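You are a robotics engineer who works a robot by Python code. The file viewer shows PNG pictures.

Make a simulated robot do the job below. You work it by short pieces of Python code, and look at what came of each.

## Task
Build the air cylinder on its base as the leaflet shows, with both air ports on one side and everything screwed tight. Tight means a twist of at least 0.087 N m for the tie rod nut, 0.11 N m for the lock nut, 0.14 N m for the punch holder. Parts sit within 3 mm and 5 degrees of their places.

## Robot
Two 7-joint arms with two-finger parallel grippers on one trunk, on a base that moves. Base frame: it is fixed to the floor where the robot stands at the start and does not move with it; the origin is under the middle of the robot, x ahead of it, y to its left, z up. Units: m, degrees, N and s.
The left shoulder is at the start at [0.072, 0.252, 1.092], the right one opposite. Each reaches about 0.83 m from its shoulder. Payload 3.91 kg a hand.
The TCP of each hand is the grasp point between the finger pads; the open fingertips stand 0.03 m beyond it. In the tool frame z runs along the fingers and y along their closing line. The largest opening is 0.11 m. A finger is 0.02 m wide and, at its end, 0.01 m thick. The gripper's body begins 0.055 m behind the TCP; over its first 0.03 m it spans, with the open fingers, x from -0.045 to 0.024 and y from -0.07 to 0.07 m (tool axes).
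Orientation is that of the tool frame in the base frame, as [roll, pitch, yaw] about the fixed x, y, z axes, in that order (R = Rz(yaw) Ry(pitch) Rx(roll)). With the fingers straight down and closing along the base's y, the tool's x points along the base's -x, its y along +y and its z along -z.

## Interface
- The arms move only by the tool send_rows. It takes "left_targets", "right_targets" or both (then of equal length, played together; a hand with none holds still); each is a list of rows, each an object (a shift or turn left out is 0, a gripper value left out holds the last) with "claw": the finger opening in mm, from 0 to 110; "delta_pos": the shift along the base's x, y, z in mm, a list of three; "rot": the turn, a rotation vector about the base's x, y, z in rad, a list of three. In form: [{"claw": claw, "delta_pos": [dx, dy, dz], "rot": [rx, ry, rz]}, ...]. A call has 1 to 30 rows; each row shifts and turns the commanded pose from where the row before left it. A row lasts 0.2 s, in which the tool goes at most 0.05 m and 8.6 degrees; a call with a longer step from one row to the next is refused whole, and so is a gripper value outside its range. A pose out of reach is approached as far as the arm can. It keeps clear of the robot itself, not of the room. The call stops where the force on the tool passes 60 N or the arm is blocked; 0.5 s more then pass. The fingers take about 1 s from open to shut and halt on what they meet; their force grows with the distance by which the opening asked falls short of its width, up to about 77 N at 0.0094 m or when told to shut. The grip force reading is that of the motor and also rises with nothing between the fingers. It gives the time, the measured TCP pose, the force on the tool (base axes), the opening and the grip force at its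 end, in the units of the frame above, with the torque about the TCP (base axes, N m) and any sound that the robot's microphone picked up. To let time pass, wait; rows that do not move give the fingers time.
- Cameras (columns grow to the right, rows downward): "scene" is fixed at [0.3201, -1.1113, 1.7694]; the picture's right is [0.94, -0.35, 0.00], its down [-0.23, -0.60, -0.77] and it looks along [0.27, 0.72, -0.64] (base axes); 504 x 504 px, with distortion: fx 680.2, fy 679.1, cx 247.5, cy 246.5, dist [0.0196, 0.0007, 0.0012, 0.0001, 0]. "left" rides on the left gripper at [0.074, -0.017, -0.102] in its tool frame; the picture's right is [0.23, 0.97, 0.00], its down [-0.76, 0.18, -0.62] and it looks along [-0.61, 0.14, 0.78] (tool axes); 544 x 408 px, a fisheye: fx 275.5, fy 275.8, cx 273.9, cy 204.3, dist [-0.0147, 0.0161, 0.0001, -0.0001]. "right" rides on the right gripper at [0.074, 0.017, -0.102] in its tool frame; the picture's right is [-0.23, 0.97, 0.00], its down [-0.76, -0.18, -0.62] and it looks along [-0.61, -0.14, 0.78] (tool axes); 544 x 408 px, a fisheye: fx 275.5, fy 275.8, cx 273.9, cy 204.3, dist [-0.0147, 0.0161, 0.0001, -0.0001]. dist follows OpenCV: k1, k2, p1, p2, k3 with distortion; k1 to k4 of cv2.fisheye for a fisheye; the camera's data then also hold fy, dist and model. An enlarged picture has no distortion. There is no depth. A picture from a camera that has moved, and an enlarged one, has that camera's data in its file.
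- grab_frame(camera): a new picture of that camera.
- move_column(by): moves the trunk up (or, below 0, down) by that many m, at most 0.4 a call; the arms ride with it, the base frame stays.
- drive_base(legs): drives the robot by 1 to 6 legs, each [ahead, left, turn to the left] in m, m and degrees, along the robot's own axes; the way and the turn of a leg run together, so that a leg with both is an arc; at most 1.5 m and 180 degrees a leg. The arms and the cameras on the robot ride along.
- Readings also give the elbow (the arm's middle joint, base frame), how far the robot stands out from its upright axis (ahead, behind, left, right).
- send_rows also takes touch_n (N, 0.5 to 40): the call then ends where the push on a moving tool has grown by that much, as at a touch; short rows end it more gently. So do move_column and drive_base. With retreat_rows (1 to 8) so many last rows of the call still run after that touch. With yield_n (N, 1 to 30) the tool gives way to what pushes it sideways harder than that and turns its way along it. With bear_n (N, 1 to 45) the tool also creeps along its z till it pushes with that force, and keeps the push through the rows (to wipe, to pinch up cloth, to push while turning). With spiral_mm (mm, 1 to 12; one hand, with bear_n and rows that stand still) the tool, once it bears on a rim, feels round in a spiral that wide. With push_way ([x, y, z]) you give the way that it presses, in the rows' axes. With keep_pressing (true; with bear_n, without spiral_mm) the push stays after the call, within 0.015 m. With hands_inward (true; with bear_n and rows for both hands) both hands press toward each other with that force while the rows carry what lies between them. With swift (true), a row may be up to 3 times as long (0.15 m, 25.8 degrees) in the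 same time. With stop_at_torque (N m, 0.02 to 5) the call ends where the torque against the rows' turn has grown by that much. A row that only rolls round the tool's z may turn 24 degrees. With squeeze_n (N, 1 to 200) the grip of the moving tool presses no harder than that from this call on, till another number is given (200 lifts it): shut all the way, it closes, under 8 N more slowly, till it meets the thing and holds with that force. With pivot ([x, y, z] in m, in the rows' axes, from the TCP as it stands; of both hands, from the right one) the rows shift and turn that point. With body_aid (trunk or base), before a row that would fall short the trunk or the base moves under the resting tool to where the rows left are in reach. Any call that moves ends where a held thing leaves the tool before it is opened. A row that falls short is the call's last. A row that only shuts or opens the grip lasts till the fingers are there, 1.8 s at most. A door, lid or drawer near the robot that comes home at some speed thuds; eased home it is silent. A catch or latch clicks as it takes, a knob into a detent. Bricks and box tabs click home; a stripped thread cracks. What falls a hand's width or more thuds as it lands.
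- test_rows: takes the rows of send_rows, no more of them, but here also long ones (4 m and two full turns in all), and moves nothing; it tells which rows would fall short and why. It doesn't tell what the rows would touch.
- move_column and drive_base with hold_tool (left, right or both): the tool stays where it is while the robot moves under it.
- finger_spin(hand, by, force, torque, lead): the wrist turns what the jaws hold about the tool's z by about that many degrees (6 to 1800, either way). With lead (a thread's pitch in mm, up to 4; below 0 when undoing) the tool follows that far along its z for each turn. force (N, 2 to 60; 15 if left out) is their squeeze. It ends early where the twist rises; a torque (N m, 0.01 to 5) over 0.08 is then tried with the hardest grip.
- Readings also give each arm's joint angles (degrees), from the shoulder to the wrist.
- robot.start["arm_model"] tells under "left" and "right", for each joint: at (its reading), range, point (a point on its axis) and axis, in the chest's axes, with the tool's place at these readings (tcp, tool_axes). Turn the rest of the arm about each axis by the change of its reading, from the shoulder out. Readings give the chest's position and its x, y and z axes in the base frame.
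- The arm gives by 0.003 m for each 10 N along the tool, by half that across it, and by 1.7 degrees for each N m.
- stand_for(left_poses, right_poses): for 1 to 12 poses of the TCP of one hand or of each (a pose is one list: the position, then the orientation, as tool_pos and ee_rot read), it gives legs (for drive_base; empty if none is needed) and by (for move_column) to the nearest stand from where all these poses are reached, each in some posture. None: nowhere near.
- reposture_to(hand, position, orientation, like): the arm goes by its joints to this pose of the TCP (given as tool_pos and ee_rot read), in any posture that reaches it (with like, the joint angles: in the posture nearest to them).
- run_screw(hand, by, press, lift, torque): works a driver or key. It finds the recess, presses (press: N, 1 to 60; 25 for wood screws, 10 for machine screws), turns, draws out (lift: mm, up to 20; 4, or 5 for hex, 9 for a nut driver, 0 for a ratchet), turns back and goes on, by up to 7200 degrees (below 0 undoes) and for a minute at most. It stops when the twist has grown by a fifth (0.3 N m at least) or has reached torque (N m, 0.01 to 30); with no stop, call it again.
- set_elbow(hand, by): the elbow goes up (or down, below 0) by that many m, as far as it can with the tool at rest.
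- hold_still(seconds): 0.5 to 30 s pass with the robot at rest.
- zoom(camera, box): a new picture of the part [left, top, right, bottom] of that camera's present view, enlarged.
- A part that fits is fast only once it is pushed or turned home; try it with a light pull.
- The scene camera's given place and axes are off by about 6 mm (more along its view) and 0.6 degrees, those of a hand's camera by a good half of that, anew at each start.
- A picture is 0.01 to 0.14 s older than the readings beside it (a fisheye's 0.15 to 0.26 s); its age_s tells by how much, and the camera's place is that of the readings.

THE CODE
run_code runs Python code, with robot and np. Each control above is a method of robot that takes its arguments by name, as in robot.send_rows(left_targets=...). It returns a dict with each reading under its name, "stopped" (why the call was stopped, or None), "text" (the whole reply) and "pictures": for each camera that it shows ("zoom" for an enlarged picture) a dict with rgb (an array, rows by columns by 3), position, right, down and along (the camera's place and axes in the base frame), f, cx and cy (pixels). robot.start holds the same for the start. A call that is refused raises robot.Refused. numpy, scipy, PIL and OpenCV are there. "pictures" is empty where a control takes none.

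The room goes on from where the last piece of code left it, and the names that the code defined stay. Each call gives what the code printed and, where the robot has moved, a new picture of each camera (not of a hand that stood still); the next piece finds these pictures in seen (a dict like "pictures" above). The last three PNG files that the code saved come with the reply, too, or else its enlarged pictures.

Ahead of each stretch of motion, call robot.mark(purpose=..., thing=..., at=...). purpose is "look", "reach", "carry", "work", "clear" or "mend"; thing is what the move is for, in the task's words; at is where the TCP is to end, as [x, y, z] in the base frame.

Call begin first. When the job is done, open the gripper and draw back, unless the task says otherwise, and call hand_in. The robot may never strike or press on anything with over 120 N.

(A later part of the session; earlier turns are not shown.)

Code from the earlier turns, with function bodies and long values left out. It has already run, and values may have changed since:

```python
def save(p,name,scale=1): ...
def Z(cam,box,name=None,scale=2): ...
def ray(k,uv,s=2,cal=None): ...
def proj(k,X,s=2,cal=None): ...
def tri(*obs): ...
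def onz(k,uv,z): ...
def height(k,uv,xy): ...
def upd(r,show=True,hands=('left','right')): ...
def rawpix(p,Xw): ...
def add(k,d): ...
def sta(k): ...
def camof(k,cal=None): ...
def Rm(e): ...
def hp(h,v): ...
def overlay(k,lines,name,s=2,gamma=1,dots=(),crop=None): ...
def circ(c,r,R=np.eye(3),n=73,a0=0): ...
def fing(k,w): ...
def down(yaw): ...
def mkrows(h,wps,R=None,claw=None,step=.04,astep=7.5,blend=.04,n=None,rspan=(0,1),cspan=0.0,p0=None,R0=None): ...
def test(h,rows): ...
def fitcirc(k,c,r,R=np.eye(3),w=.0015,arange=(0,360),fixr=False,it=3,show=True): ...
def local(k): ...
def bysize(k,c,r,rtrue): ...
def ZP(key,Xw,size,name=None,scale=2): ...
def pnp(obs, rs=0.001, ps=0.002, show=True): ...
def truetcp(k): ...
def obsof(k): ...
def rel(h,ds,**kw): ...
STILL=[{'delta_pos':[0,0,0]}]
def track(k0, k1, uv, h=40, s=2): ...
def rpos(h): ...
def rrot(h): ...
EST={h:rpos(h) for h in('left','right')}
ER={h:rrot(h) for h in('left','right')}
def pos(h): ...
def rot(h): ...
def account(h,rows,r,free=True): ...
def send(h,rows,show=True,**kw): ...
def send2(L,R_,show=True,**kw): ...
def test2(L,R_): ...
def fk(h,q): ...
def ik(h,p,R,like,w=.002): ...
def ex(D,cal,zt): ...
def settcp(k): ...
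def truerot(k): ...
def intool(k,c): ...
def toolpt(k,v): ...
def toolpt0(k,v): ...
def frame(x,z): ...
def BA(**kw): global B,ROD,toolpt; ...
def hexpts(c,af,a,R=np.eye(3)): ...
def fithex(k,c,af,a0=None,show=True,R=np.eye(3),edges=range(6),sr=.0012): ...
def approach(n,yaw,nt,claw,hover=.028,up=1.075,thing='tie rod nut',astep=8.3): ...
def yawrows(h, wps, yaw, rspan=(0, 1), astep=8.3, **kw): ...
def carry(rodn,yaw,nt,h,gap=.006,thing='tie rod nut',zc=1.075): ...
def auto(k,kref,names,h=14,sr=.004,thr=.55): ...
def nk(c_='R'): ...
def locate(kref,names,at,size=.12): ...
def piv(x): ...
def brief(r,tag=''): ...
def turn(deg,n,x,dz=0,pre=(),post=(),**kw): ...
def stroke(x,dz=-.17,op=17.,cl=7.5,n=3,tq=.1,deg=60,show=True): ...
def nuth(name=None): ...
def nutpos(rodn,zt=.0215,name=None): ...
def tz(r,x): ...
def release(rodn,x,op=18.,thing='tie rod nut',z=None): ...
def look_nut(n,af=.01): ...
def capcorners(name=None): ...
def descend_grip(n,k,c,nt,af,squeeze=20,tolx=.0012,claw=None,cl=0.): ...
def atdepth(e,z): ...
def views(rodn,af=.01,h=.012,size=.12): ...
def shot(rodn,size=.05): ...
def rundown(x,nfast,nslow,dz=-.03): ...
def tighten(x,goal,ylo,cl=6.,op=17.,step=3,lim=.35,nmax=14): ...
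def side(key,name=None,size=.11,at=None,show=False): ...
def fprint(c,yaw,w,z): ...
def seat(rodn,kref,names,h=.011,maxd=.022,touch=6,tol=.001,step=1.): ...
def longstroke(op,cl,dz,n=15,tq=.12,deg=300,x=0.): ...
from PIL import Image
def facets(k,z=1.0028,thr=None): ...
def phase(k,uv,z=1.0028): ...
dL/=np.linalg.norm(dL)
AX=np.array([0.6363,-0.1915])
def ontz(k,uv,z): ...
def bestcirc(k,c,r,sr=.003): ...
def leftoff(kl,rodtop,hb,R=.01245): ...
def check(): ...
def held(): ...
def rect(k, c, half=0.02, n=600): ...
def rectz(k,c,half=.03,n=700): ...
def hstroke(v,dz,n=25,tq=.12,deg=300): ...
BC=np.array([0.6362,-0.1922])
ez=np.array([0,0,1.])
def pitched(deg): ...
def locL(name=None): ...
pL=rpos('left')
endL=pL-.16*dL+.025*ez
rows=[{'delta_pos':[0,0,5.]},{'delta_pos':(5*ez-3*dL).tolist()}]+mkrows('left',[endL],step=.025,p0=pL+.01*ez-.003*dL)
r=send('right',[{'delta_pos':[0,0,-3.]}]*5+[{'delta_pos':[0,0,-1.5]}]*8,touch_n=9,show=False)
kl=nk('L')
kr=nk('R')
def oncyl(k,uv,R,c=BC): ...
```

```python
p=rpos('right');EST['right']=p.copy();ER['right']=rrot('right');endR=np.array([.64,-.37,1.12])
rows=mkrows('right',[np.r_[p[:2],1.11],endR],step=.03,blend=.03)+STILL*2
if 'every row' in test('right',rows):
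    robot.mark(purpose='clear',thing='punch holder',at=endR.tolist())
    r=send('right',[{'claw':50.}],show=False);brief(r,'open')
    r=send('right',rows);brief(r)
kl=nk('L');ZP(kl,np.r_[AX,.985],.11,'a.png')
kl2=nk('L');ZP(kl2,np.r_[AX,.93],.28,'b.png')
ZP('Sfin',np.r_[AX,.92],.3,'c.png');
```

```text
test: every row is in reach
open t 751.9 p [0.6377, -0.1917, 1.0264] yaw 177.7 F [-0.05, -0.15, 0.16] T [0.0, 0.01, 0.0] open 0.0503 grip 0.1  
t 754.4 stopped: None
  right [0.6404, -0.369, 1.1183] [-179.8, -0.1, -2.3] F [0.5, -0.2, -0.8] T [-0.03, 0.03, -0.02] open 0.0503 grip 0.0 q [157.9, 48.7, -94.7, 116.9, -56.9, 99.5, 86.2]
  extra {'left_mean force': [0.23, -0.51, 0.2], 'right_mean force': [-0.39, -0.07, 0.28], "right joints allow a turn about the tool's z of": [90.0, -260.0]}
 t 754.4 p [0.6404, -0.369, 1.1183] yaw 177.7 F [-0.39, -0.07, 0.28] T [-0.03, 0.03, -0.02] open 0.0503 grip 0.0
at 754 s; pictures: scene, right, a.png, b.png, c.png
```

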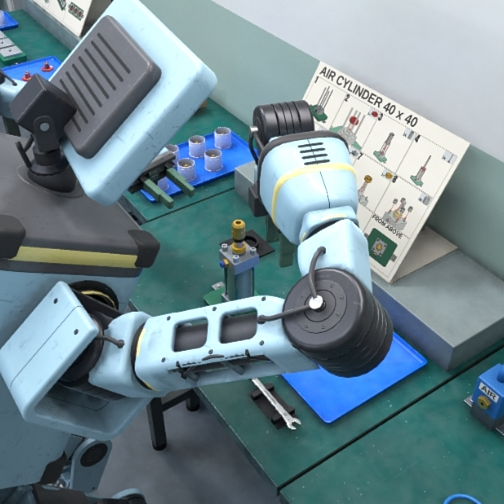

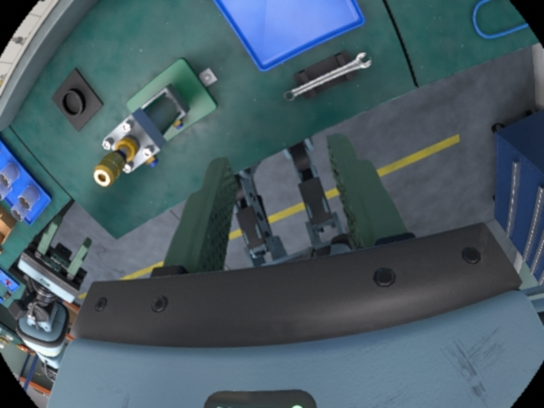

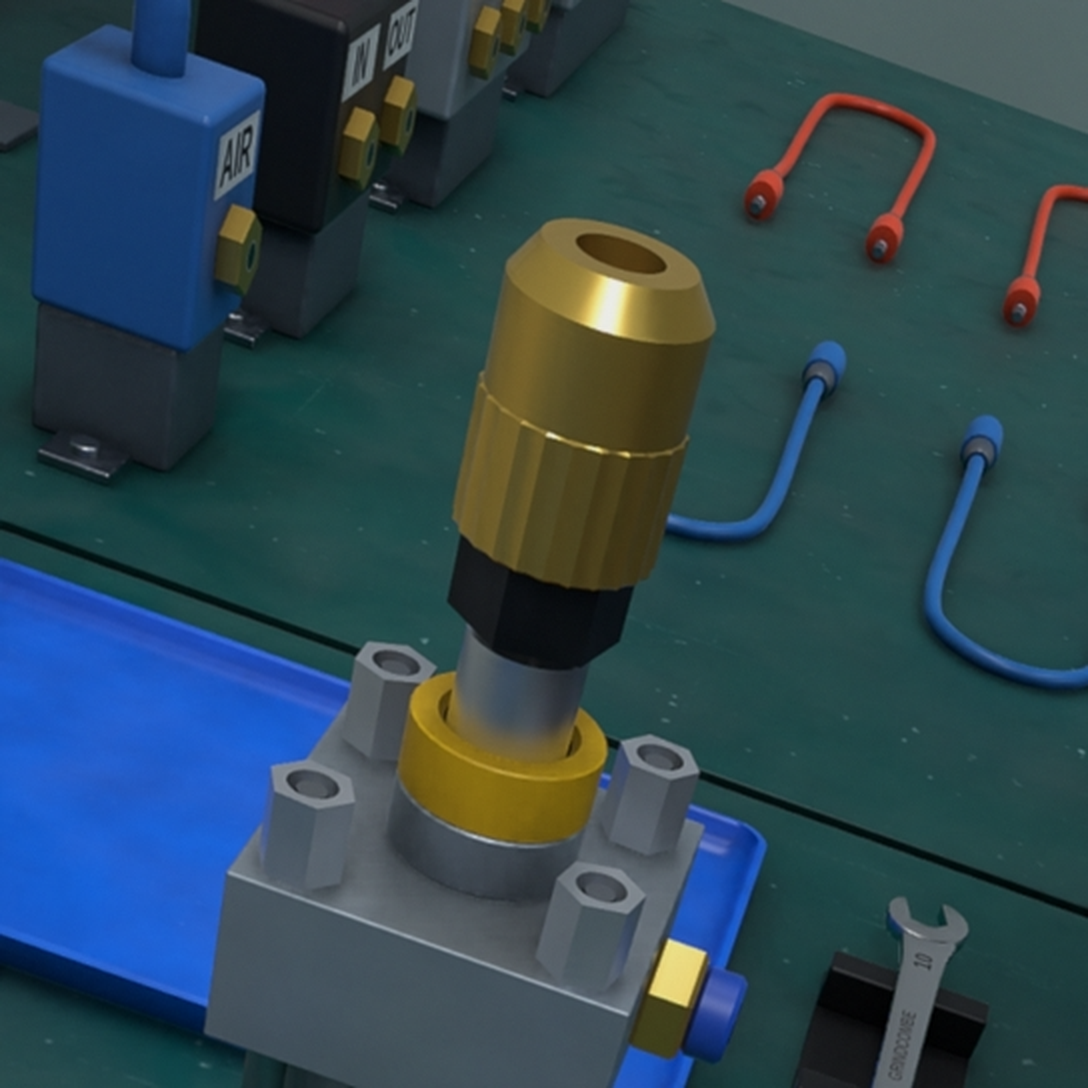

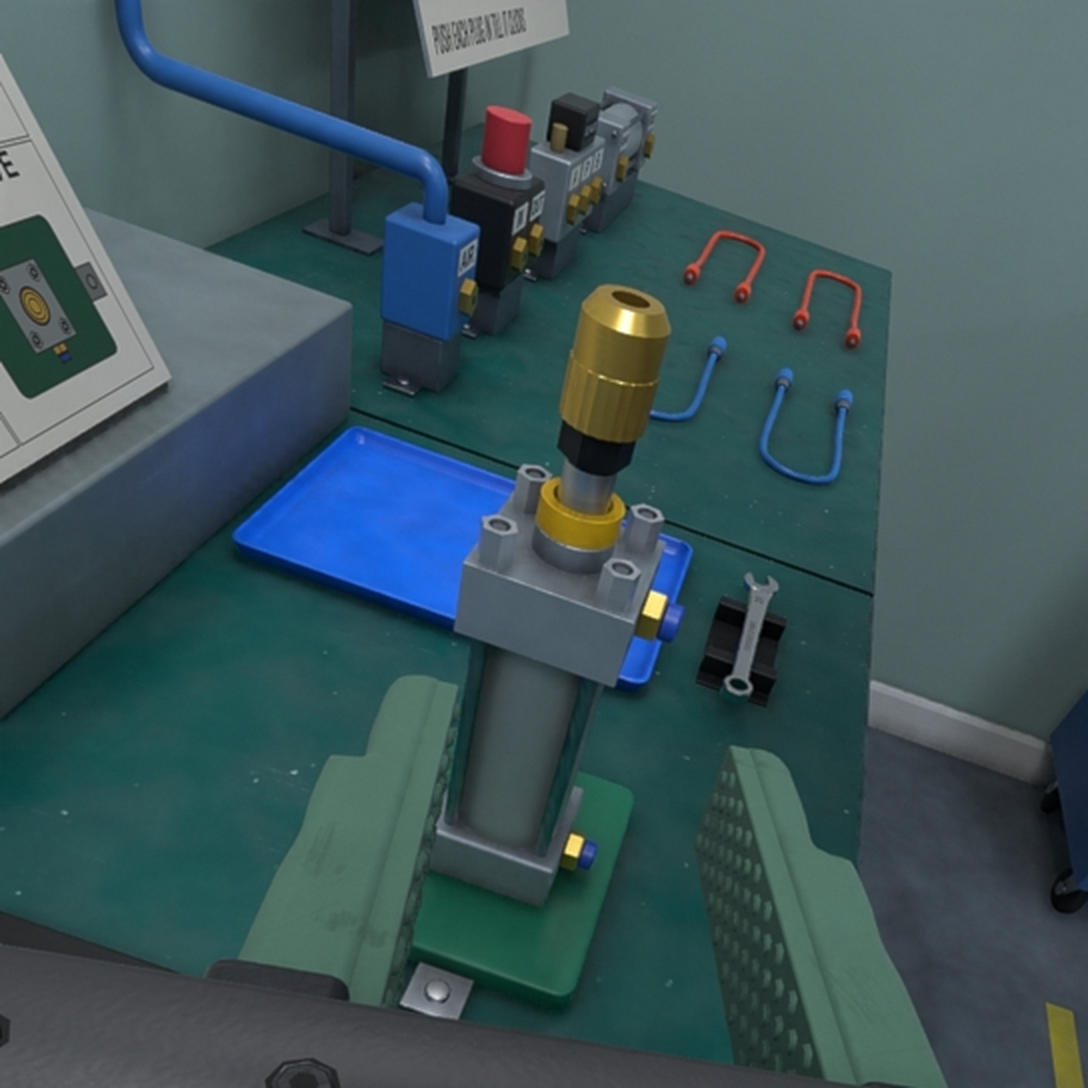

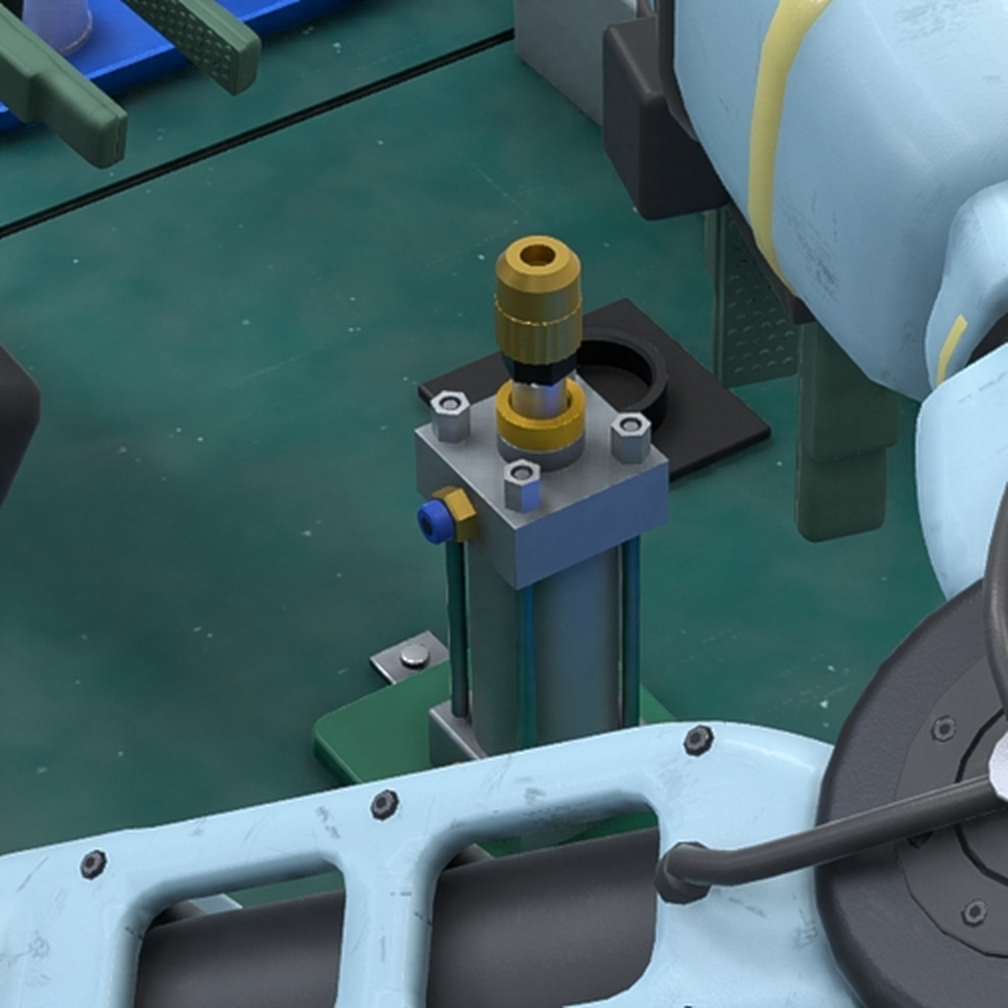

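Request:
hand_in()

```text
Handed in.
```

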